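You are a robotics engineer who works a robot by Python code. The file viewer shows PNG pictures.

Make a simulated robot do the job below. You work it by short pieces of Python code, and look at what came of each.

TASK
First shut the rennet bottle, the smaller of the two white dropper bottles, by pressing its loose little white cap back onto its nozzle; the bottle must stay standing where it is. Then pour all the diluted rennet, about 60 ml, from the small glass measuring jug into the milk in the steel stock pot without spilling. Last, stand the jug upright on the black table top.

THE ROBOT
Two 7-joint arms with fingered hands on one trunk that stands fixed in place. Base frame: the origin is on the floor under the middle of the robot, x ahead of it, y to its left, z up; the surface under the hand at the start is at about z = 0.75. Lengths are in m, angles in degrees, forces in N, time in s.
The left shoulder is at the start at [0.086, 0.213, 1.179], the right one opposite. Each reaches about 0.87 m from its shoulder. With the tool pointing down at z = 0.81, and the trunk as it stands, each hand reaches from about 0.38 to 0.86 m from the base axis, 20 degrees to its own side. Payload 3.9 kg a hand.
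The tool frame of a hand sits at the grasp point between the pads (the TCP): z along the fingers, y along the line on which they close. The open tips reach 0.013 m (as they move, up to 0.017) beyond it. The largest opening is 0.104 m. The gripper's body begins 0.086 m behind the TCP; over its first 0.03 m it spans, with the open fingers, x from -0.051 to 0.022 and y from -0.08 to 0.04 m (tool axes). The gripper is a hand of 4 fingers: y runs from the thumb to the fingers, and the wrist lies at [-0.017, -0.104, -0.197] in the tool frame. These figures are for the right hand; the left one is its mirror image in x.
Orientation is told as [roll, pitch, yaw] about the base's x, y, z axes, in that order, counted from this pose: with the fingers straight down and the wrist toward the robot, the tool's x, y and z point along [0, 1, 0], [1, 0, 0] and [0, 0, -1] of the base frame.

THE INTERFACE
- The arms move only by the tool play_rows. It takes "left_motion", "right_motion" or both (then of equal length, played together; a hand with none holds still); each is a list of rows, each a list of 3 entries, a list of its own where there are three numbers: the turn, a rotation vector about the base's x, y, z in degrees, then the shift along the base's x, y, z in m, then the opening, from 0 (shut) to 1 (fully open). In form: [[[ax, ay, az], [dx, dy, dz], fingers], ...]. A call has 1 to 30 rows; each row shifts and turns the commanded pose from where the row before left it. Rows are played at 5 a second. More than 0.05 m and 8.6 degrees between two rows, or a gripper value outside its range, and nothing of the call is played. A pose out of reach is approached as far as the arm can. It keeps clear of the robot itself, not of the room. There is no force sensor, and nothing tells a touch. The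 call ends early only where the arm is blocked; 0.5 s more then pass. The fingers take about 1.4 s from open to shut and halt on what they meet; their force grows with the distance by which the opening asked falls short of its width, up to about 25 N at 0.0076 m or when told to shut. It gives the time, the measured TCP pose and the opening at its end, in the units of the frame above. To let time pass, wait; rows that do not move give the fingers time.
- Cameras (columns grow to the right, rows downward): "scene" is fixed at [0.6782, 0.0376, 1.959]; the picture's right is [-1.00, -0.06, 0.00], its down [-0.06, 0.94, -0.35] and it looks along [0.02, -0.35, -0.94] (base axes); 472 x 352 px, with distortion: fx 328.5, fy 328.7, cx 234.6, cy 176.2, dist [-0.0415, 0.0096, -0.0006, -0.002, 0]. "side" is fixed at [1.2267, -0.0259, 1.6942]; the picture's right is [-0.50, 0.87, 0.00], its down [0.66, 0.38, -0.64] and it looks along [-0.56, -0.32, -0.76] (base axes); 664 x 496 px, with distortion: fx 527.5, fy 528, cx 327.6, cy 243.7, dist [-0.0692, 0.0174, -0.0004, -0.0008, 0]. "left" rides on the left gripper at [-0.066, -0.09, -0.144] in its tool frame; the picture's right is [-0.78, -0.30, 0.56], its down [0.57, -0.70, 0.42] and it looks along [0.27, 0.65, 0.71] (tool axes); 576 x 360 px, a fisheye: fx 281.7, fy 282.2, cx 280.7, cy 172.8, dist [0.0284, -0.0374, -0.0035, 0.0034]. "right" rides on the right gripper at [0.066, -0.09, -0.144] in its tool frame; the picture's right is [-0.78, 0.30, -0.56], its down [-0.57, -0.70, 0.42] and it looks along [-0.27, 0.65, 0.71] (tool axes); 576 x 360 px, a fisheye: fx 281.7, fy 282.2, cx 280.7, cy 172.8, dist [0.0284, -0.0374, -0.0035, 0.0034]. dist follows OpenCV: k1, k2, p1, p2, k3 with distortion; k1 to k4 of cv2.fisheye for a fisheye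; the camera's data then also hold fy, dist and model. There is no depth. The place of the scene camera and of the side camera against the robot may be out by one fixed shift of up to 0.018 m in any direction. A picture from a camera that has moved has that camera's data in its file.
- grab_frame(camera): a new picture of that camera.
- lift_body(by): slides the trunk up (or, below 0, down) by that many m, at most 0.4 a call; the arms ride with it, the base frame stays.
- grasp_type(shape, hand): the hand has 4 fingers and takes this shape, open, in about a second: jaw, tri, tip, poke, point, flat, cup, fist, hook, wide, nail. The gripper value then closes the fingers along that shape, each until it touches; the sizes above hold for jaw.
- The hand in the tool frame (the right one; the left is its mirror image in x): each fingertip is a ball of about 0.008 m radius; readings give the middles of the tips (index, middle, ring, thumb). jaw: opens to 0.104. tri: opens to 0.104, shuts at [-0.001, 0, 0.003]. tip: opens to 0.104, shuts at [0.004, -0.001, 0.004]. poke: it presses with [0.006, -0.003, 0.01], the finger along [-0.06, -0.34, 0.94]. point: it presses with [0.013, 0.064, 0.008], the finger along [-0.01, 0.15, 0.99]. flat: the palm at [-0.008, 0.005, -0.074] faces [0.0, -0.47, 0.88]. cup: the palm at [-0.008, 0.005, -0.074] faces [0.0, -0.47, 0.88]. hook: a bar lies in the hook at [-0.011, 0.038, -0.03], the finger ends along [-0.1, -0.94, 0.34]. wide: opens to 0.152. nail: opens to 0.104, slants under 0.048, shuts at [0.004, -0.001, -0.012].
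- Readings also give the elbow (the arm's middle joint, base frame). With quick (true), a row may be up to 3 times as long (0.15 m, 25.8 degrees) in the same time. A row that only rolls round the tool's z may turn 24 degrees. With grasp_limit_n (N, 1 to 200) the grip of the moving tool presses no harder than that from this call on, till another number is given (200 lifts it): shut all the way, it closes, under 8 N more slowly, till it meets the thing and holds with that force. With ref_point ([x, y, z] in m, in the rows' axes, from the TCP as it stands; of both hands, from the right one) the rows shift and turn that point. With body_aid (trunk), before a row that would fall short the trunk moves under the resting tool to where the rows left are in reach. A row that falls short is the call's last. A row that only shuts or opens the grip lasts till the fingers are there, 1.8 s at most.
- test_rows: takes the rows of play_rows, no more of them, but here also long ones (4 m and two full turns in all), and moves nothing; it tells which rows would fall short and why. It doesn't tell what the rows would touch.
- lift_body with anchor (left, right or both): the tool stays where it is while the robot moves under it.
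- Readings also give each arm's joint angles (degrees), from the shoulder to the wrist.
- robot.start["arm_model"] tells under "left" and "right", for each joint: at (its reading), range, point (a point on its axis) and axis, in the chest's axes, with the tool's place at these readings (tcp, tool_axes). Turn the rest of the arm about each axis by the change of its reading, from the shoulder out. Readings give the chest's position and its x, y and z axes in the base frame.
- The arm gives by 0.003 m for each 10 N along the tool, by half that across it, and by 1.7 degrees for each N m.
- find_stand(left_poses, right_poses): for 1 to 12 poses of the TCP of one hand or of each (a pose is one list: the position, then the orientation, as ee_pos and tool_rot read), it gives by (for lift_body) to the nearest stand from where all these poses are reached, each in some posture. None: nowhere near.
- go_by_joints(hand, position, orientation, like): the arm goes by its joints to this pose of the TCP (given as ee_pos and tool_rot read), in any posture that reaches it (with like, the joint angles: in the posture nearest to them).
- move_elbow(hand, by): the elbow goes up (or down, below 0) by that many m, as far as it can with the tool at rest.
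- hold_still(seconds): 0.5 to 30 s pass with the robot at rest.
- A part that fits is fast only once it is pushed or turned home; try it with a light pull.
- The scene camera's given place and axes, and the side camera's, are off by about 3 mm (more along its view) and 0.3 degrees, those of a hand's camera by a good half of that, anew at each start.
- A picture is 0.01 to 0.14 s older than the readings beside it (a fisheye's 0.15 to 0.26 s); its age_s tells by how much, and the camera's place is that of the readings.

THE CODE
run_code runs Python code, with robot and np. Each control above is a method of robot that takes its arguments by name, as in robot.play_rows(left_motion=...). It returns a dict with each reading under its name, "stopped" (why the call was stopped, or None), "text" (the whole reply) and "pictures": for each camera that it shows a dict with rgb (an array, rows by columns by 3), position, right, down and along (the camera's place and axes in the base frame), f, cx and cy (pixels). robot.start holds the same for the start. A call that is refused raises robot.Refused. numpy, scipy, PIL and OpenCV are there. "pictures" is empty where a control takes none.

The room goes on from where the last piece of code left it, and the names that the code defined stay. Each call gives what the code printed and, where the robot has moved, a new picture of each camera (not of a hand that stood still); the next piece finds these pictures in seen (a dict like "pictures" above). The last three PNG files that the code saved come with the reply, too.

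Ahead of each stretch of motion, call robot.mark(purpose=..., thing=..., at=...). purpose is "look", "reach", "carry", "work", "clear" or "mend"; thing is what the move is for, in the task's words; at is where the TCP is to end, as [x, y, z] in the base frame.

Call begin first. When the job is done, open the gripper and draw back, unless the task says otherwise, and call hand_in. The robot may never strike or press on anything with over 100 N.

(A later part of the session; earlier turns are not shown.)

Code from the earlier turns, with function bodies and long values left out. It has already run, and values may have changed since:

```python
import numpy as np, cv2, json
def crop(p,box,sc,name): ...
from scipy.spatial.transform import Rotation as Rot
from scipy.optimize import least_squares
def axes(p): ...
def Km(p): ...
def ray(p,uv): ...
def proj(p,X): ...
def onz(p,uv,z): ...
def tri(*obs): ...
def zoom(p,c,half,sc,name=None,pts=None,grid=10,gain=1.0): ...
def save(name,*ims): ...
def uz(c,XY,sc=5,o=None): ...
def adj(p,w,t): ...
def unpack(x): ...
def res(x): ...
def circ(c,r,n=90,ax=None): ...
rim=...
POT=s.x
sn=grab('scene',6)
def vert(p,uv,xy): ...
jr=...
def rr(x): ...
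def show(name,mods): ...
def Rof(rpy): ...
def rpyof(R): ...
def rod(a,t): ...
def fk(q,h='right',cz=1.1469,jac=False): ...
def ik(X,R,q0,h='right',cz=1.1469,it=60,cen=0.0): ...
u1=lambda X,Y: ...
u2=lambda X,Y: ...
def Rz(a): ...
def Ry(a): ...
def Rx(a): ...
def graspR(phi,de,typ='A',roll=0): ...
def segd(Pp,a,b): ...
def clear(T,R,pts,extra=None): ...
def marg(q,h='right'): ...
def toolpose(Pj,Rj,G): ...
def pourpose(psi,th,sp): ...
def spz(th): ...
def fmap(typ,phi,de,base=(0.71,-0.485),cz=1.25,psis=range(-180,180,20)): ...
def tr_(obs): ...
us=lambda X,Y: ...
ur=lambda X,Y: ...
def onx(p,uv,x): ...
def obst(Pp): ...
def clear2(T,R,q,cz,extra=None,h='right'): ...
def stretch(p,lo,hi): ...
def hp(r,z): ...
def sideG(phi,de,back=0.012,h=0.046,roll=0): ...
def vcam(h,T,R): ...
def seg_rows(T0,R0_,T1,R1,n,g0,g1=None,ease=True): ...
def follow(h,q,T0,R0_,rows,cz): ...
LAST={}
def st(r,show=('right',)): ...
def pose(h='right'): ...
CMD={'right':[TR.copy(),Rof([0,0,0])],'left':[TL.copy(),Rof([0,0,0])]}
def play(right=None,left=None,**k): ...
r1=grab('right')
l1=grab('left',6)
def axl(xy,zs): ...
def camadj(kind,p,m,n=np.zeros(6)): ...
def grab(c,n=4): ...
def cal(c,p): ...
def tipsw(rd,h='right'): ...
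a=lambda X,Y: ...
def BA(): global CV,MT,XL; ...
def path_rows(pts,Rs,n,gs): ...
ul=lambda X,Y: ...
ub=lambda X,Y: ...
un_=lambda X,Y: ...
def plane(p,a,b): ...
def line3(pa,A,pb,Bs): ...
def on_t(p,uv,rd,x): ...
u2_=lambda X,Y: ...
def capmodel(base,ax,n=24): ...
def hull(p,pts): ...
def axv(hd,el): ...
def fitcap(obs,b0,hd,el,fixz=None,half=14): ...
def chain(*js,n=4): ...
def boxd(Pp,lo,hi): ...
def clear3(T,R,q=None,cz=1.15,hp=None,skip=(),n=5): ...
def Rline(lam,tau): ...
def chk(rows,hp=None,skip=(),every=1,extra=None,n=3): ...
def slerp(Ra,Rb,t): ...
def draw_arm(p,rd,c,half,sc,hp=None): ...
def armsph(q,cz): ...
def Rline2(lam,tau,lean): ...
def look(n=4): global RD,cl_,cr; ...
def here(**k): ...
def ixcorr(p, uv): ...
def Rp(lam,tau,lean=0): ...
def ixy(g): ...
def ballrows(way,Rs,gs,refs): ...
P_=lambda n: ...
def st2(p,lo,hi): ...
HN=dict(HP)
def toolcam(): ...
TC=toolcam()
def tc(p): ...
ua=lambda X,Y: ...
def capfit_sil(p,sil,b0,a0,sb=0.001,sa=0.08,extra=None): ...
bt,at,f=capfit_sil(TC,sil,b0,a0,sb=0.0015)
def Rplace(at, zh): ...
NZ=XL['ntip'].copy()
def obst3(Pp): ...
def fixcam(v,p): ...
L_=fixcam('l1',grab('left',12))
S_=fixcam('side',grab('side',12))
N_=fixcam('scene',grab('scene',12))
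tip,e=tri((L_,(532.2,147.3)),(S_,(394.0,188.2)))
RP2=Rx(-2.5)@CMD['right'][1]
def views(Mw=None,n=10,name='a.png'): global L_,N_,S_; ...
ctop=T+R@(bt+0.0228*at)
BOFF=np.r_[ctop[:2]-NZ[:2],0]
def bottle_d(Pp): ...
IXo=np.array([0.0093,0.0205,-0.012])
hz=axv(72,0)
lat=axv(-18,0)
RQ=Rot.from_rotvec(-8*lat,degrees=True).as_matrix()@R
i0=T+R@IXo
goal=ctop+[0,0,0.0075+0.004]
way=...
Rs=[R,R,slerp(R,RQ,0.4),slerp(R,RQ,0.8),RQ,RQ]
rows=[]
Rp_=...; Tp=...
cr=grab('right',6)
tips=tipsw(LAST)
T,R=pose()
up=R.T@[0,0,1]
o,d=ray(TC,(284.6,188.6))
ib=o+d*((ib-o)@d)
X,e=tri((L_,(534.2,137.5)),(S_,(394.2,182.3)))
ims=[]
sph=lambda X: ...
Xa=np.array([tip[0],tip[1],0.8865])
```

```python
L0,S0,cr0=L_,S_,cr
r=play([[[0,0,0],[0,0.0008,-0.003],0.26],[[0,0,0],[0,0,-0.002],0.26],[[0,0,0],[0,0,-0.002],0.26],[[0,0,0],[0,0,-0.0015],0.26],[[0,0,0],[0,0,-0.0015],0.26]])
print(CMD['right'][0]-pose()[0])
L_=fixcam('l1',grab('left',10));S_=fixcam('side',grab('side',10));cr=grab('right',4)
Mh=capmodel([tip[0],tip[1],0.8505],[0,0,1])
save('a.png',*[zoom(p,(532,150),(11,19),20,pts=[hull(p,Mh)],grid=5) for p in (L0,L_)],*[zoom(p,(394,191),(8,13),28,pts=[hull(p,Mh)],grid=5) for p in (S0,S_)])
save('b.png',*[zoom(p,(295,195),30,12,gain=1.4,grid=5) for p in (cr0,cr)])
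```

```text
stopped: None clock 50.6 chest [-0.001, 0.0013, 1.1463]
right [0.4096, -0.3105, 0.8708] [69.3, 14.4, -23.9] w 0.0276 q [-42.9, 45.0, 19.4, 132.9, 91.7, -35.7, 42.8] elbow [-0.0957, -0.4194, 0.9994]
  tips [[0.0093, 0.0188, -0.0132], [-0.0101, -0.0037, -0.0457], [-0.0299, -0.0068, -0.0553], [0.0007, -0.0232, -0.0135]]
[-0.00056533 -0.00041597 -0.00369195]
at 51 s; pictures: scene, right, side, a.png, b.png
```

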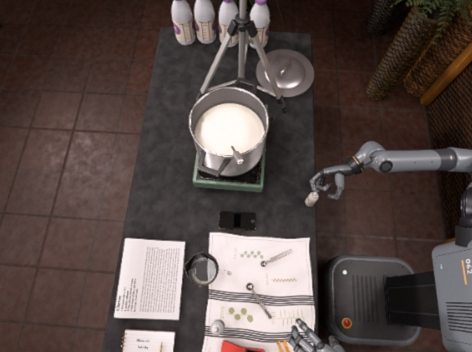

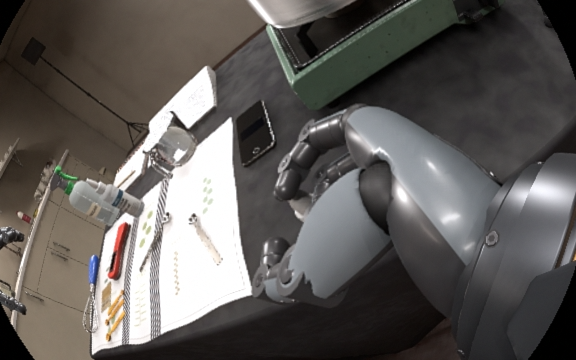

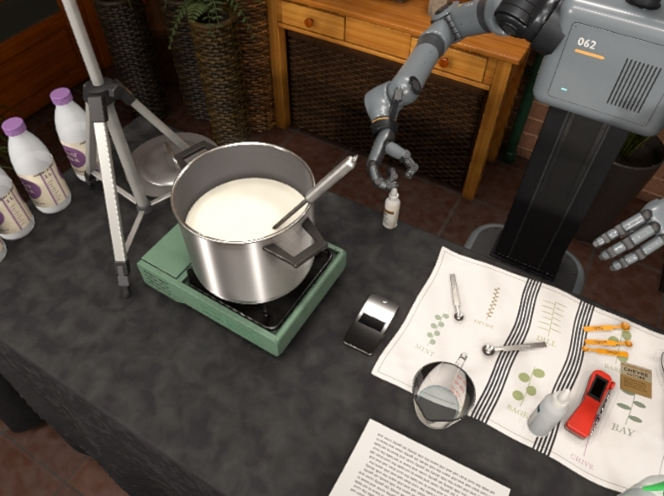

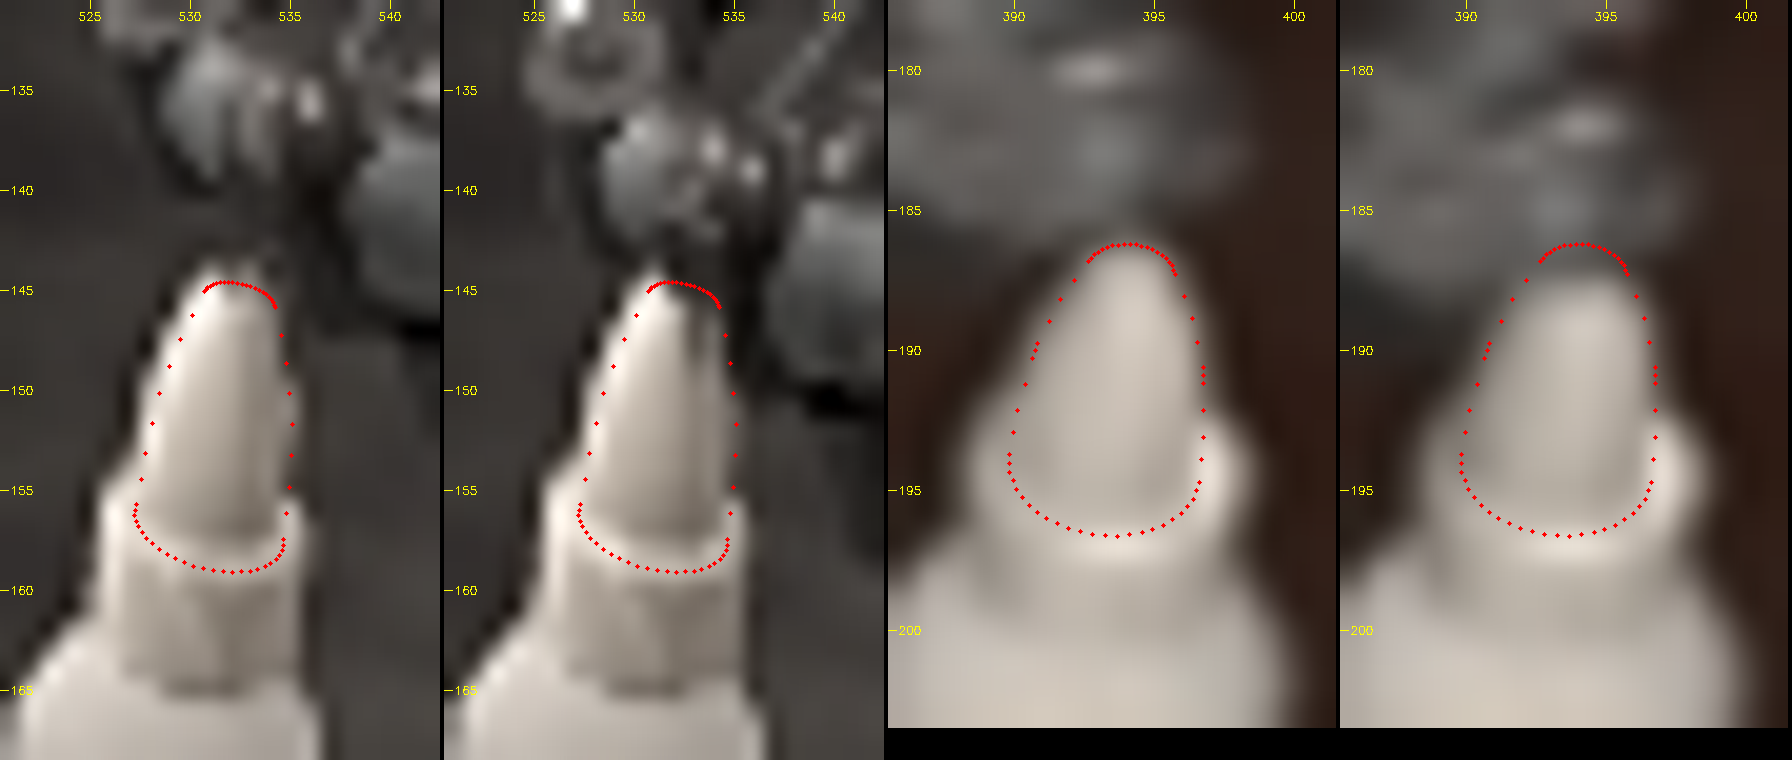

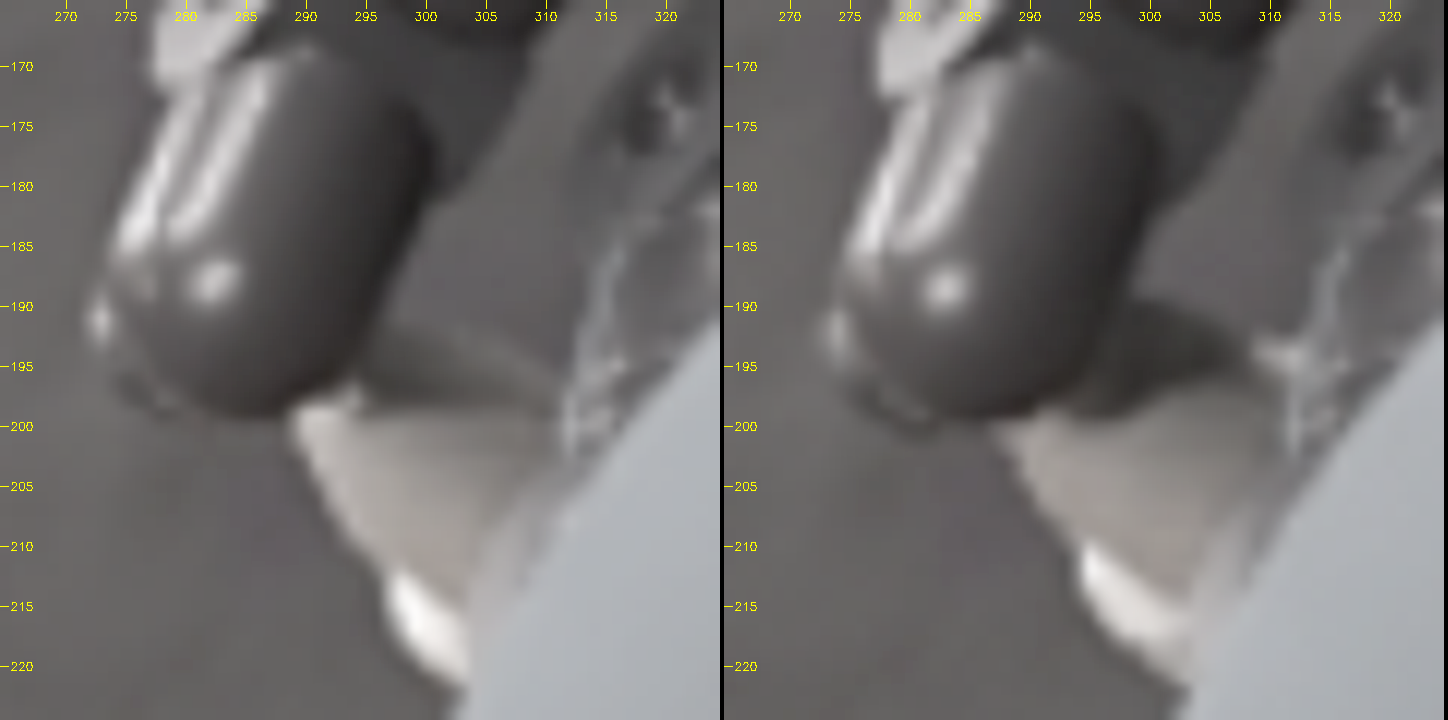

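```python
L1,S1,cr1=L_,S_,cr
r=play([[[0,0,0],[0,0,-0.0015],0.26],[[0,0,0],[0,0,-0.0015],0.26],[[0,0,0],[0,0,0],0.26]])
print(CMD['right'][0]-pose()[0])
L_=fixcam('l1',grab('left',10));S_=fixcam('side',grab('side',10));cr=grab('right',4)
save('a.png',*[zoom(p,(532,150),(11,19),20,grid=5) for p in (L0,L1,L_)])
save('b.png',*[zoom(p,(295,195),30,12,gain=1.4,grid=5) for p in (cr1,cr)])
for p in (L0,L1,L_): print(p['rgb'][152:167,531:534].mean((1,2)).round())
for p in (S0,S1,S_): print(p['rgb'][191:203,393:395].mean((1,2)).round())
```

```text
stopped: None clock 51.5 chest [-0.0019, -0.0003, 1.1467]
right [0.4097, -0.3107, 0.8709] [69.4, 13.9, -23.9] w 0.0268 q [-42.8, 44.8, 19.3, 132.8, 91.7, -35.5, 42.4] elbow [-0.0949, -0.4172, 1.0017]
  tips [[0.0093, 0.0187, -0.0115], [-0.0101, -0.0037, -0.0457], [-0.0299, -0.0068, -0.0553], [0.0007, -0.0232, -0.0135]]
[-0.00066533 -0.00021597 -0.00679195]
[154. 147. 143. 133. 126. 116. 147. 173. 131. 119. 121. 123. 120. 113.
 164.]
[150. 143. 140. 129. 123. 115. 150. 177. 127. 116. 120. 123. 118. 114.
 163.]
[141. 135. 135. 127. 122. 110. 138. 171. 129. 120. 120. 116. 110. 116.
 161.]
[191. 190. 188. 183. 178. 186. 220. 188. 178. 178. 190. 198.]
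[184. 183. 182. 177. 171. 183. 220. 185. 174. 176. 189. 198.]
[186. 185. 184. 179. 174. 184. 221. 190. 180. 180. 191. 198.]
at 52 s; pictures: scene, side, a.png, b.png
```

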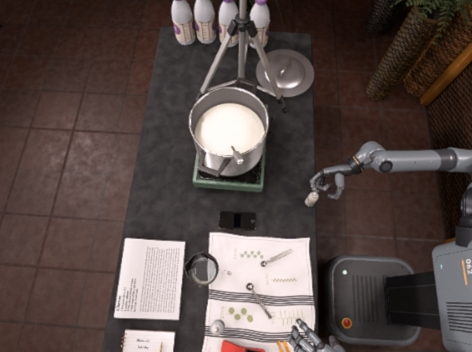

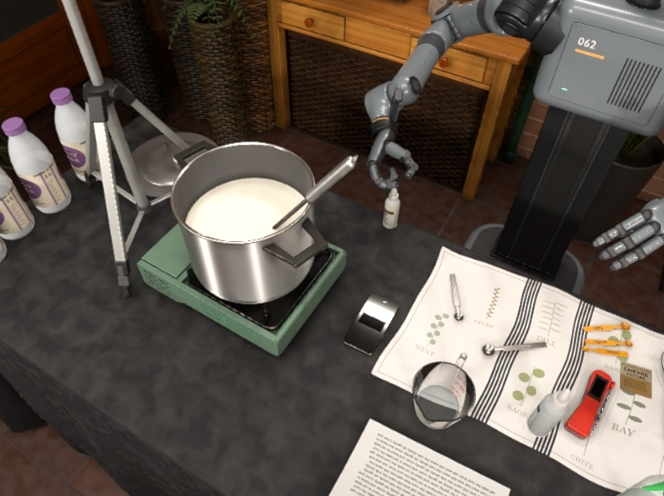

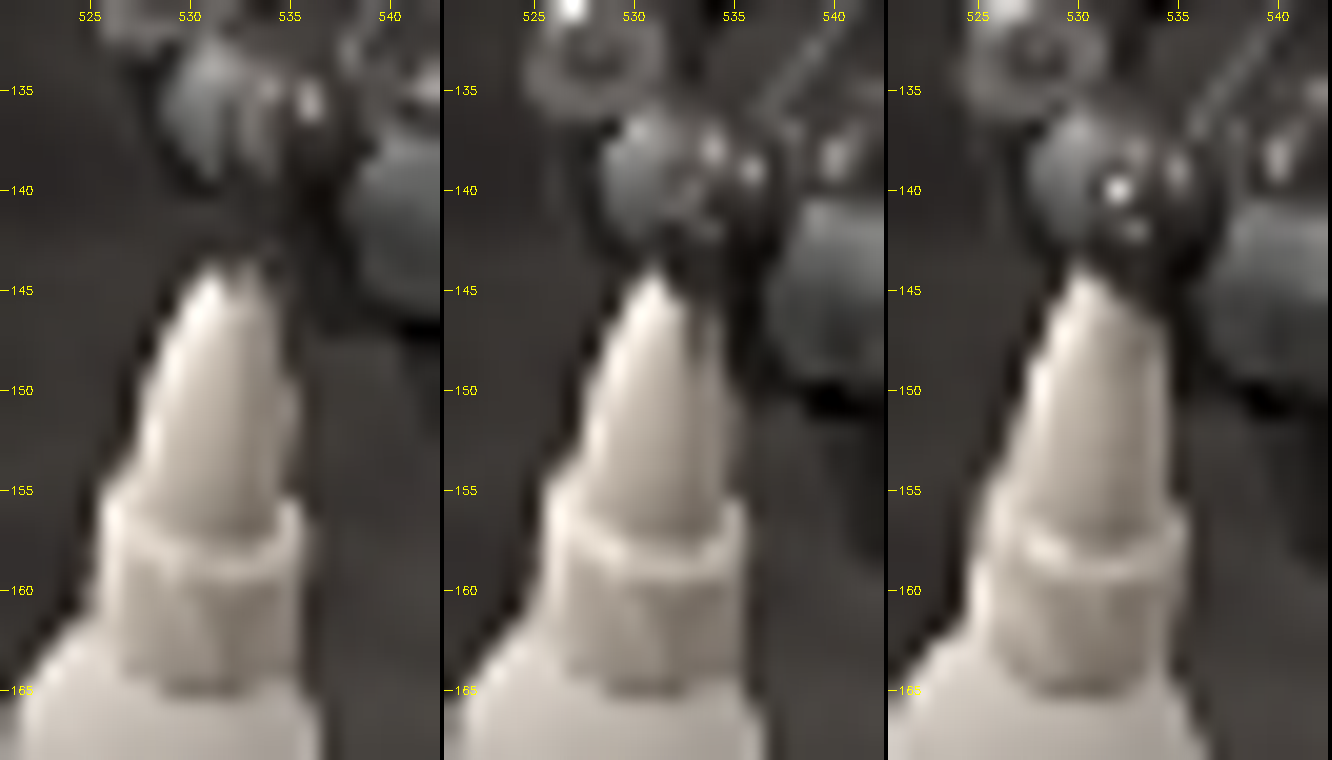

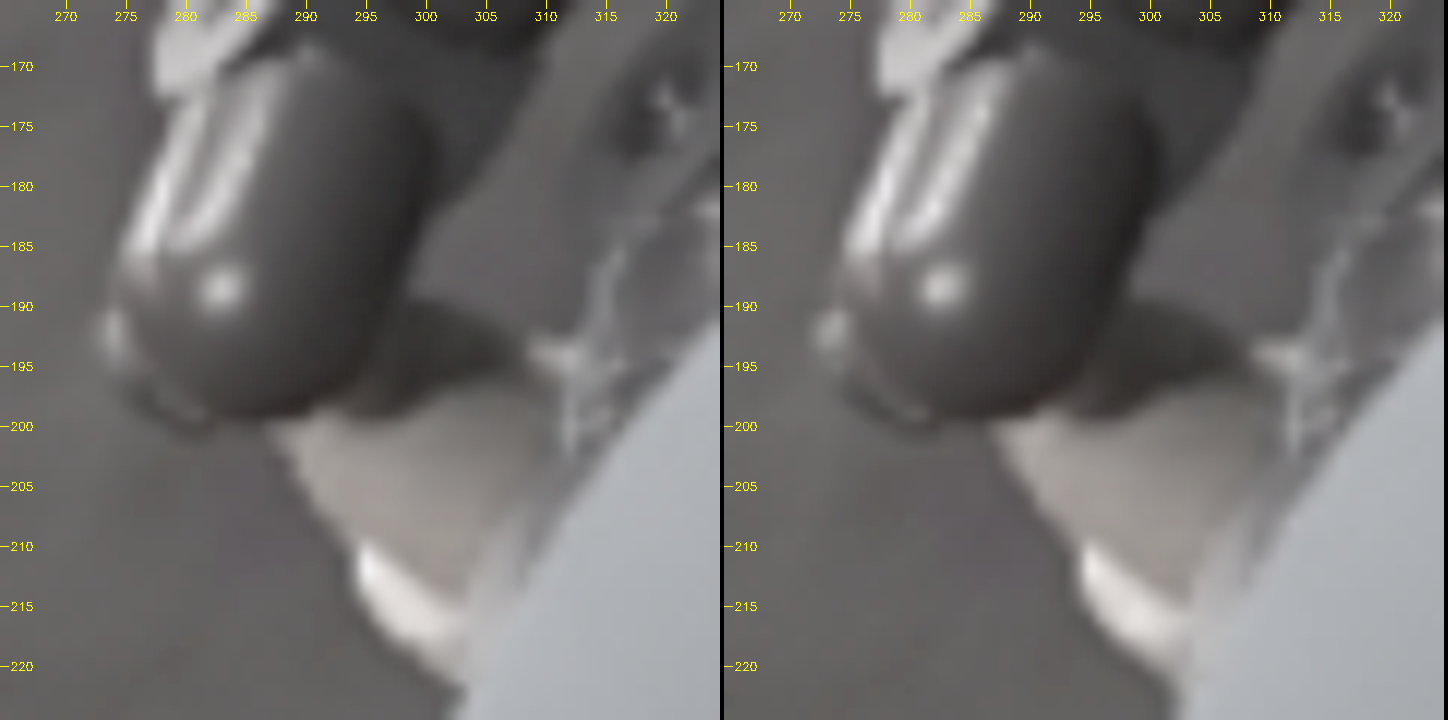

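```python
robot.mark(purpose='clear',thing='rennet bottle',at=(CMD['right'][0]+[0.026,-0.008,0.022]).tolist())
r=play([[[0,0,0],[0,0,0.004],0.26],[[0,0,0],[0,0,0.006],0.26],[[0,0,0],[0.003,-0.002,0.008],0.3],[[0,0,0],[0.011,-0.003,0.003],0.4],[[0,0,0],[0.012,-0.003,0.001],0.5]])
cr=cal('right',grab('right',8));L_=fixcam('l1',grab('left',12));S_=fixcam('side',grab('side',12))
c=proj(cr,[tip[0],tip[1],0.858]);print(c)
save('a.png',zoom(cr,c,32,14,gain=1.2,grid=5),zoom(L_,(528,175),(18,38),12,grid=10))
```

```text
stopped: None clock 52.9 chest [0.0, 0.0005, 1.1473]
right [0.4353, -0.3204, 0.8868] [69.3, 15.3, -23.8] w 0.0522 q [-38.8, 49.1, 19.9, 130.8, 91.5, -36.4, 48.0] elbow [-0.0696, -0.4349, 1.0034]
  tips [[0.0102, 0.0331, -0.0091], [-0.0101, -0.0037, -0.0457], [-0.0299, -0.0068, -0.0553], [0.0014, -0.0347, -0.0099]]
[310.63498166 244.3507116 ]
at 53 s; pictures: scene, right, side, a.png
```

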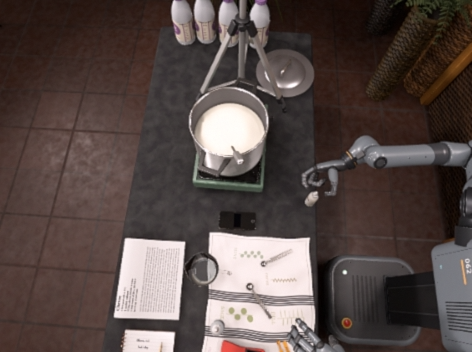

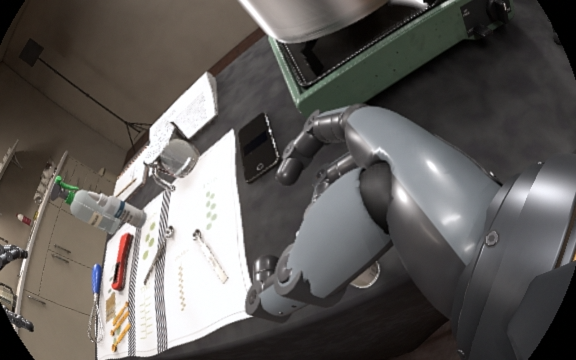

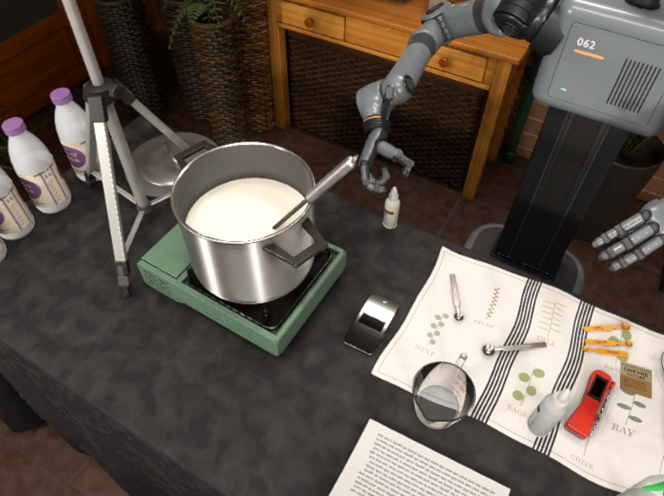

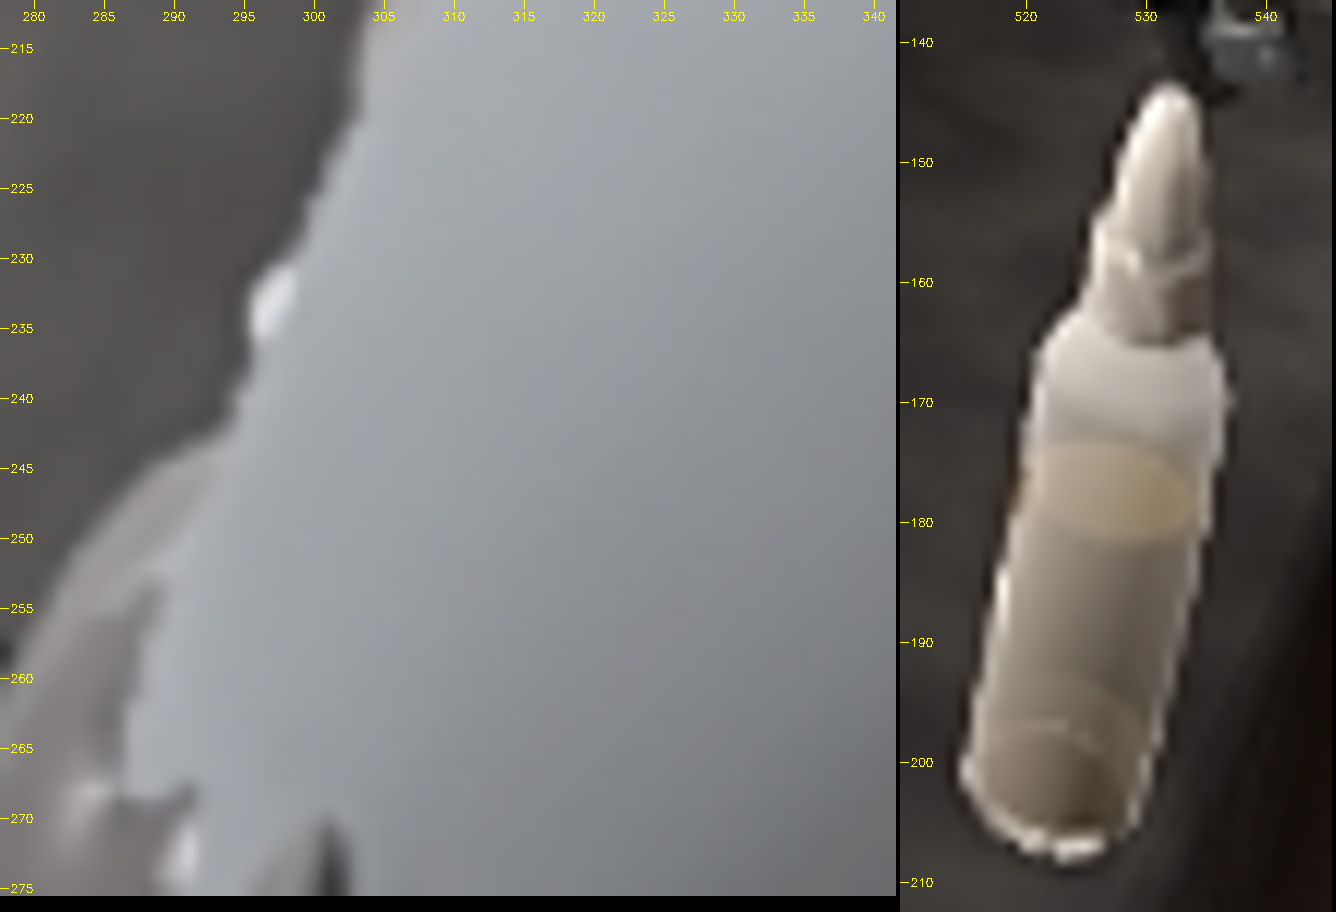

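```python
T,R=CMD['right'][0].copy(),CMD['right'][1].copy()
Tg=ctop-[0,0,0.0005]-RP2@(bt+0.0228*at)+[0,0,0.002];print(T,Tg)
way=[(T+Tg)/2-0.003*hz+[0,0,0.004],Tg-0.003*hz+[0,0,0.006],Tg-0.002*hz+[0,0,0.001],Tg-0.0005*hz]
Rs=[slerp(R,RP2,0.5),slerp(R,RP2,0.9),RP2,RP2];gs=[0.38,0.28,0.22,0.17];rows=[];Tp,Rp_=T,R
for Tn,Rn_,g in zip(way,Rs,gs):
    rows.append([Rot.from_matrix(Rn_@Rp_.T).as_rotvec(degrees=True).tolist(),(Tn-Tp).tolist(),g]);Tp,Rp_=Tn,Rn_;print(clear3(Tn-BOFF+[0,0,0.002],Rn_,hp=HN,n=3))
robot.mark(purpose='work',thing='try the cap with a light pull',at=Tg.tolist())
r=play(rows+[[[0,0,0],[0,0,0],0.0]],grasp_limit_n=3.5)
L2=fixcam('l1',grab('left',10));S2=fixcam('side',grab('side',10));cr2=grab('right',4)
save('a.png',zoom(L_,(528,175),(14,38),12),zoom(L2,(528,175),(14,38),12),zoom(cr2,(290,220),36,11,pts=[hull(TC,capmodel(bt,at))],gain=1.3,grid=5))
```

```text
[ 0.43503467 -0.31891597  0.88610805] [ 0.43276969 -0.31849223  0.85226018]
[(0.01, 'middle', 'rennet'), (0.011, 'thumb', 'rennet'), (0.014, 'ring', 'rennet')]
[(0.004, 'middle', 'rennet'), (0.007, 'ring', 'rennet'), (0.007, 'thumb', 'rennet')]
[(0.002, 'middle', 'rennet'), (0.005, 'ring', 'rennet'), (0.005, 'thumb', 'rennet')]
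[(0.001, 'middle', 'rennet'), (0.004, 'ring', 'rennet'), (0.005, 'thumb', 'rennet')]
stopped: None clock 55.2 chest [-0.0002, 0.0006, 1.1474]
right [0.432, -0.3188, 0.8522] [77.5, 16.0, -21.8] w 0.0077 q [-35.2, 41.4, 17.4, 122.9, 102.7, -39.4, 34.1] elbow [-0.0709, -0.4118, 0.9702]
  tips [[0.0085, 0.009, -0.0107], [-0.0104, -0.0044, -0.0488], [-0.0298, -0.0072, -0.0568], [0.0012, -0.0168, -0.0131]]
at 55 s; pictures: scene, right, side, a.png
```

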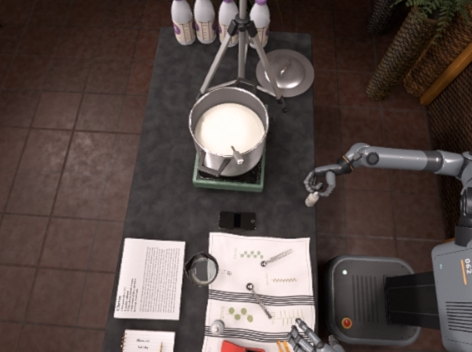

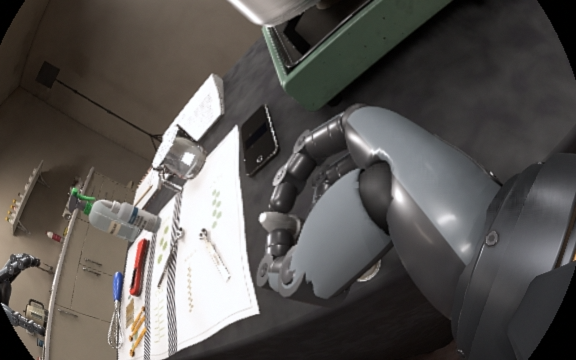

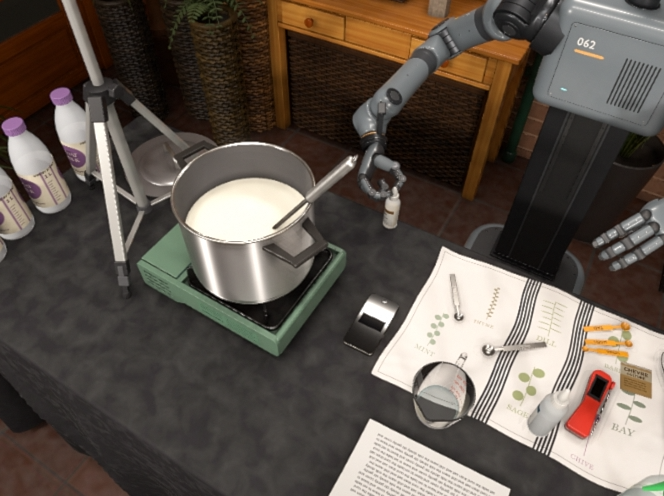

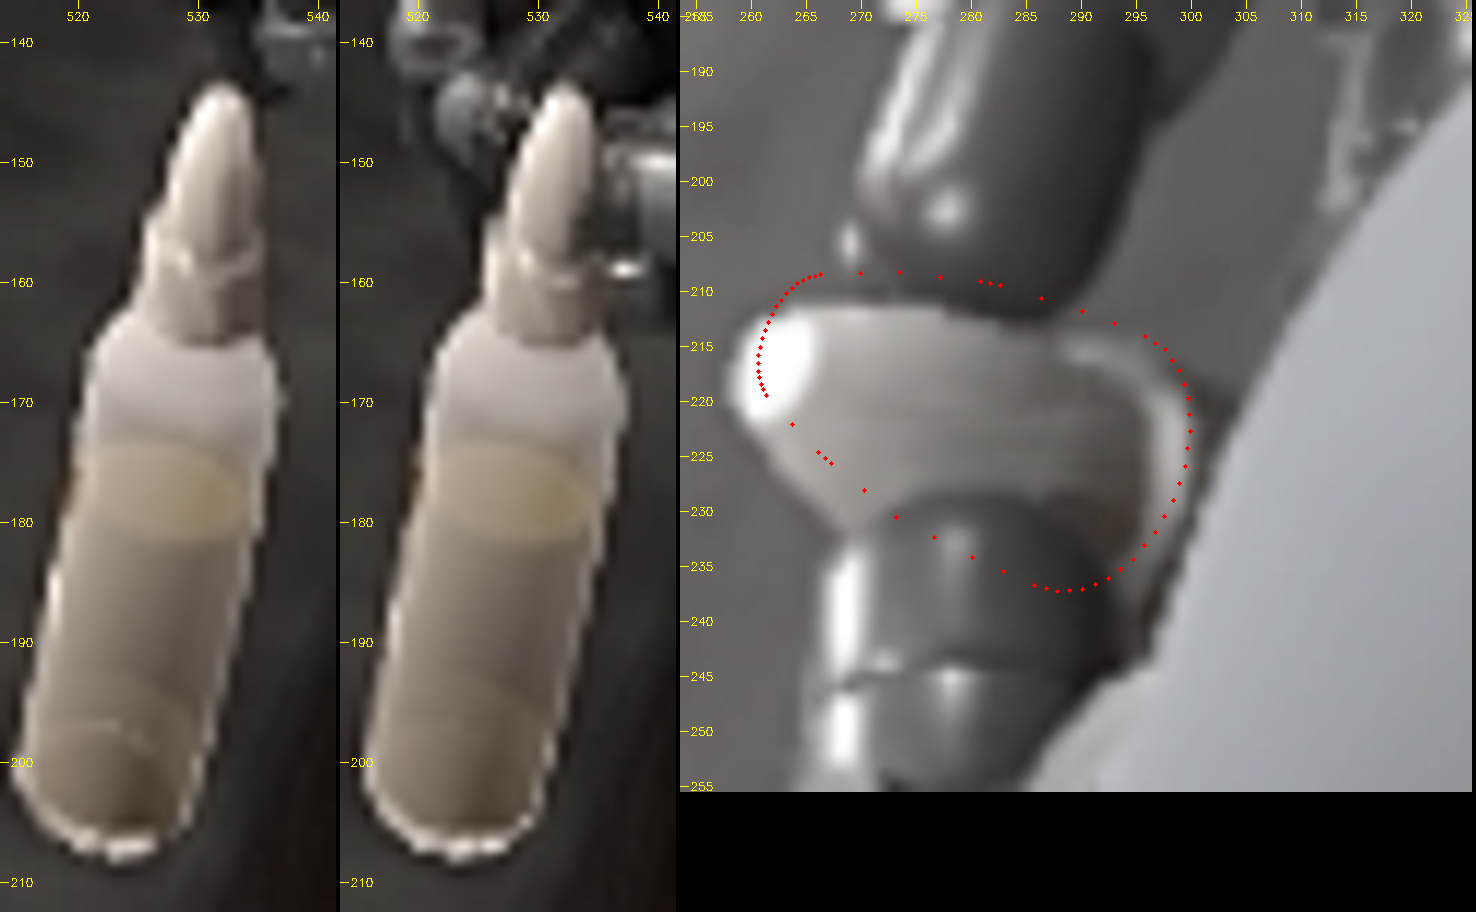

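```python
r=play([[[0,0,0],[0,0,0.0013],0.0],[[0,0,0],[0,0,0.0012],0.0]])
L3=fixcam('l1',grab('left',8));S3=fixcam('side',grab('side',8));cr3=grab('right',3)
save('a.png',zoom(L2,(528,175),(14,38),12),zoom(L3,(528,175),(14,38),12),zoom(S2,(392,206),(12,25),18),zoom(S3,(392,206),(12,25),18))
save('b.png',*[zoom(p,(285,222),30,12,gain=1.3,grid=5) for p in (cr2,cr3)])
def shift(a,b,box):
    x0,y0,x1,y1=box;f=lambda p:cv2.cvtColor(p['rgb'],cv2.COLOR_RGB2GRAY).astype(np.float32)[y0:y1,x0:x1]
    W=np.eye(2,3,dtype=np.float32);cv2.findTransformECC(f(a),f(b),W,cv2.MOTION_TRANSLATION,(3,100,1e-6),None,1);return W[:,2].round(2)
print('body left',shift(L2,L3,(510,168,540,212)),'bg',shift(L2,L3,(440,225,500,270)),'body side',shift(S2,S3,(378,202,404,232)))
```

```text
stopped: None clock 56.1 chest [-0.0002, 0.0006, 1.1473]
right [0.4323, -0.3195, 0.8544] [77.5, 16.0, -21.8] w 0.0067 q [-35.5, 41.5, 17.7, 123.3, 102.7, -39.5, 34.4] elbow [-0.0706, -0.4069, 0.972]
  tips [[0.0085, 0.009, -0.0107], [-0.0111, -0.0036, -0.0518], [-0.0297, -0.0058, -0.0602], [0.001, -0.0167, -0.0132]]
body left [ 1.65 -1.53] bg [-0.05  0.03] body side [-0.41 -1.67]
at 56 s; pictures: scene, side, a.png, b.png
```

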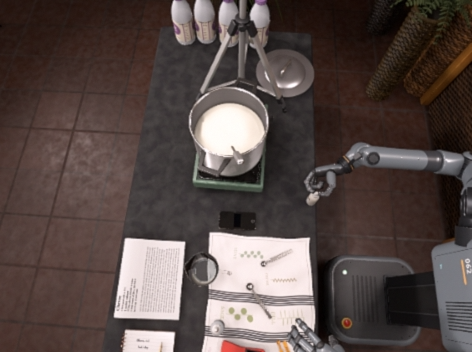

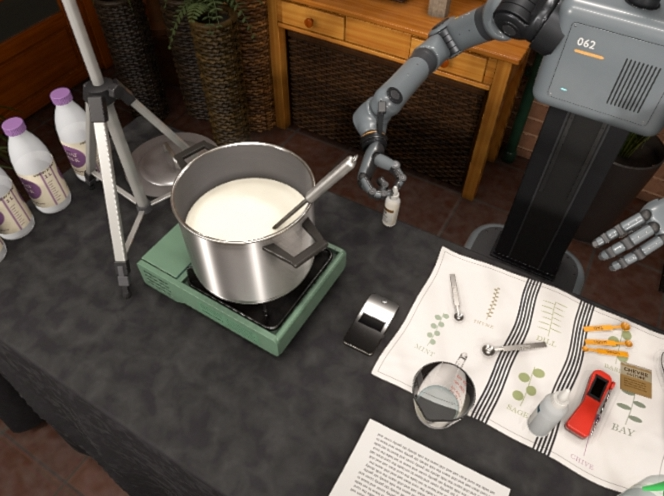

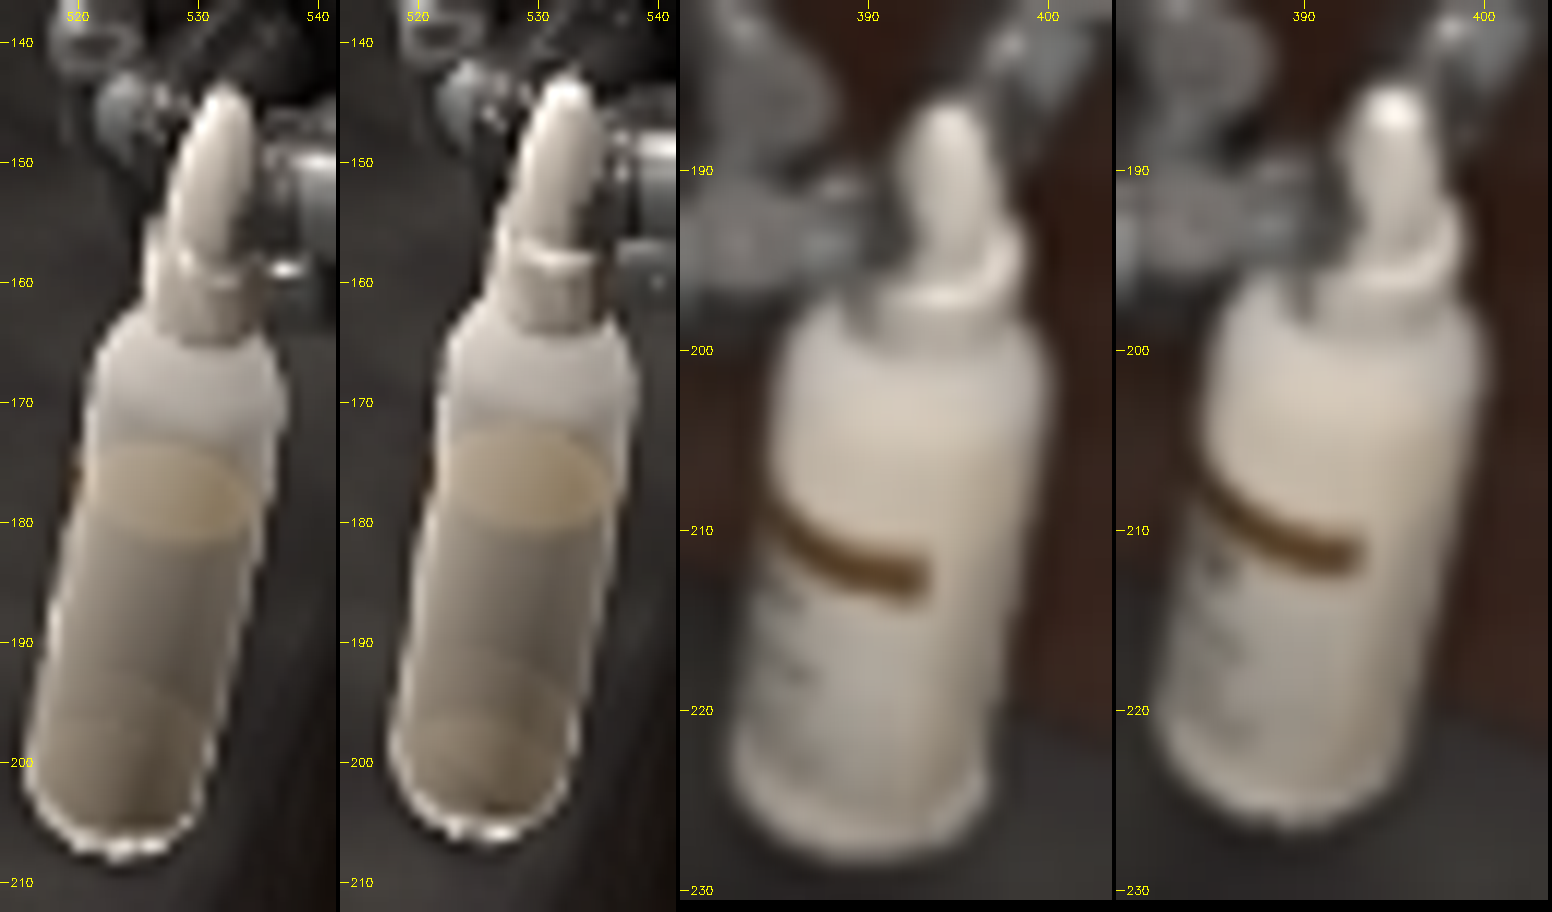

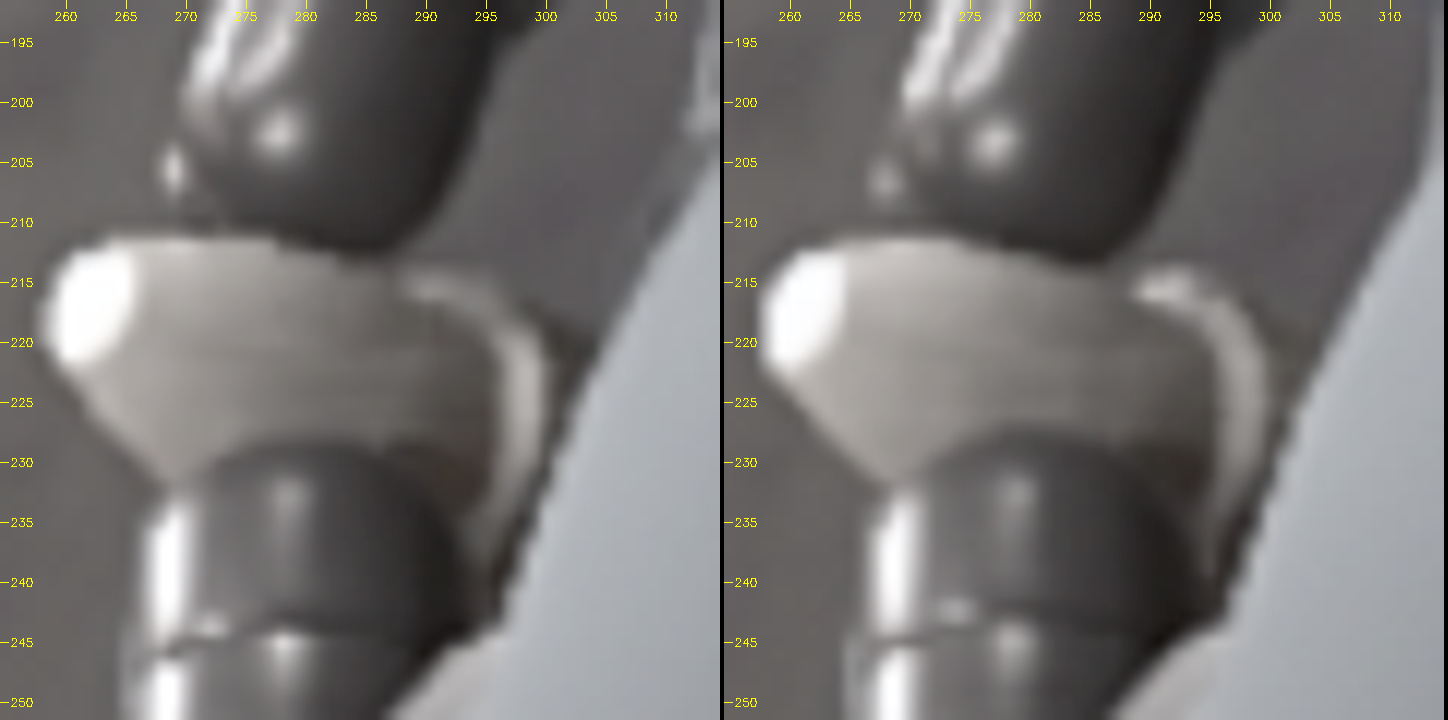

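```python
T,R=CMD['right'][0].copy(),CMD['right'][1].copy();cp=R@(bt+0.009*at)
Rr=Rot.from_rotvec([1.5,-2.4,0],degrees=True).as_matrix();d=cp-Rr@cp
r=play([[[0.75,-1.2,0],(d/2).tolist(),0.0],[[0.75,-1.2,0],(d/2).tolist(),0.0],[[0,0,0],[0,0,-0.0015],0.0],[[0,0,0],[0,0,-0.0012],0.0]])
L4=fixcam('l1',grab('left',6));S4=fixcam('side',grab('side',6))
print('body left',shift(L2,L4,(510,168,540,212)),'body side',shift(S2,S4,(378,202,404,232)))
save('a.png',zoom(L2,(528,175),(14,38),12),zoom(L4,(528,175),(14,38),12),zoom(S2,(392,206),(12,25),18),zoom(S4,(392,206),(12,25),18))
```

```text
stopped: None clock 57.5 chest [-0.0004, 0.0007, 1.1474]
right [0.4323, -0.3191, 0.8529] [79.8, 14.3, -21.1] w 0.0072 q [-34.5, 38.4, 18.2, 121.5, 105.8, -40.9, 29.4] elbow [-0.0695, -0.4018, 0.9613]
  tips [[0.0084, 0.0083, -0.0101], [-0.0111, -0.0036, -0.0518], [-0.0297, -0.0058, -0.0602], [0.0004, -0.0166, -0.013]]
body left [ 0.35 -0.53] body side [-0.38 -0.57]
at 58 s; pictures: scene, side, a.png
```

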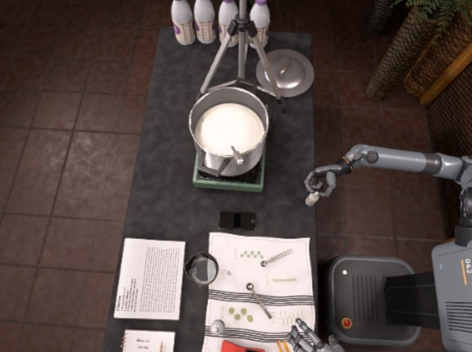

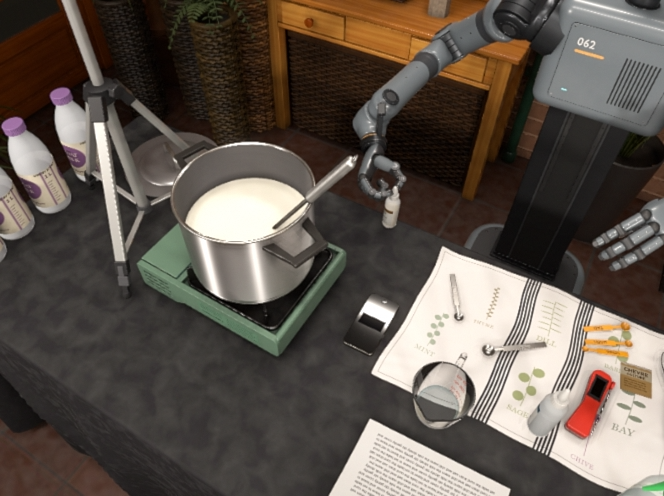

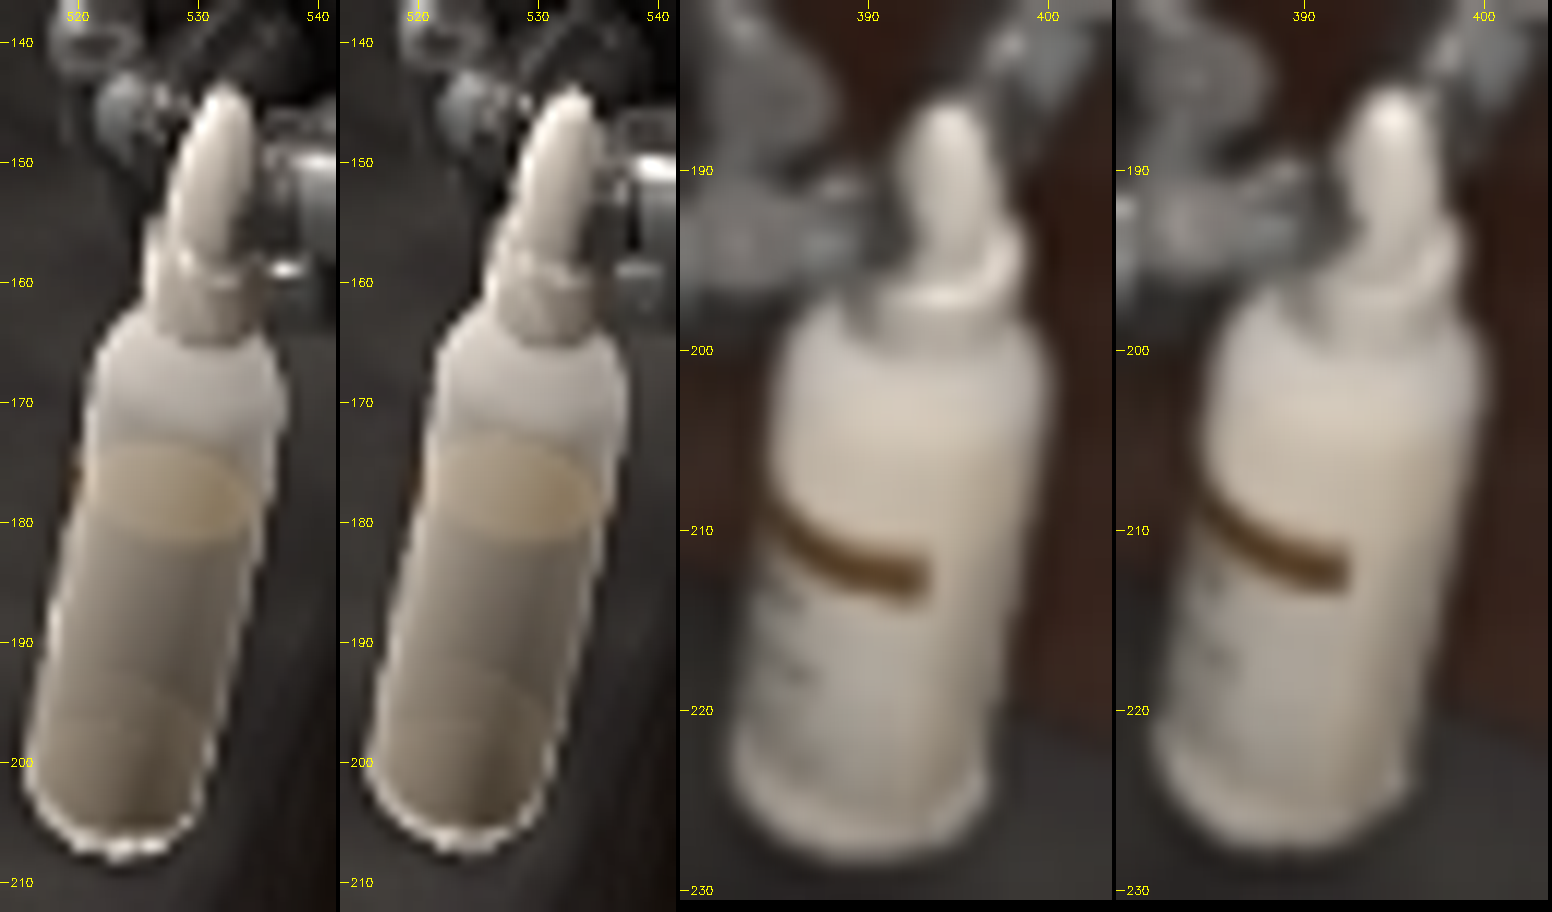

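```python
def rr(x): return [np.linalg.norm(onz(CV[c],uv,x[2])[:2]-x[:2])-x[3] for c in jr for uv in jr[c]]
s=least_squares(rr,[0.8,-0.045,0.836,0.053],loss='soft_l1',f_scale=0.0007);JR=s.x;print('jug rim',JR.round(4))
def rr(x): return [np.linalg.norm(onz(CV[c],uv,x[2])[:2]-x[:2])-x[3] for c in rim for uv in rim[c]]
POT=least_squares(rr,POT).x;print('pot',POT.round(4),'handle end',XL['hb'])
JS=np.degrees(np.arctan2(JR[1]-XL['hb'][1],JR[0]-XL['hb'][0]));print('spout heading',JS)
JC=np.array([JR[0],JR[1],0.7535]);JH=JR[2]-JC[2];print(JC,JH)
HPROF=np.array([[0.050,0.073],[0.062,0.0765],[0.074,0.076],[0.084,0.069],[0.0885,0.056],[0.0895,0.029]])
def jugmodel(Pj,Rj,n=36):
    t=np.linspace(0,2*np.pi,n,endpoint=False);ring=lambda r,z:np.stack([r*np.cos(t),r*np.sin(t),0*t+z],1)
    h=chain(*[[-r,0,z] for r,z in HPROF],n=2)
    return [x@Rj.T+Pj for x in (ring(0.0535,JH),ring(0.0375,0.002),h,np.array([[0.063,0,JH-0.002]]))]
jm=jugmodel(JC,Rz(JS));f=lambda v,p:fixcam(v,p)
a1=f('r1',r1);a2=f('l1',l1)
save('a.png',zoom(a1,(268,40),42,9,gain=1.3,pts=[proj(a1,m) for m in jm]),zoom(a2,(295,186),38,10,gain=1.3,pts=[proj(a2,m) for m in jm]))
save('b.png',zoom(S4,(446,390),45,8,pts=[proj(S4,m) for m in jm]),zoom(f('scene',sn),(206,270),35,10,pts=[proj(CV['scene'],m) for m in jm]))
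```

```text
jug rim [ 0.8004 -0.0456  0.8368  0.0534]
pot [ 0.7414 -0.483   1.0532  0.1228] handle end [ 0.71046287 -0.04059666  0.78197337]
spout heading -3.1591685021161164
[ 0.80039379 -0.04556029  0.7535    ] 0.08333612349939556
at 58 s; pictures: a.png, b.png
```

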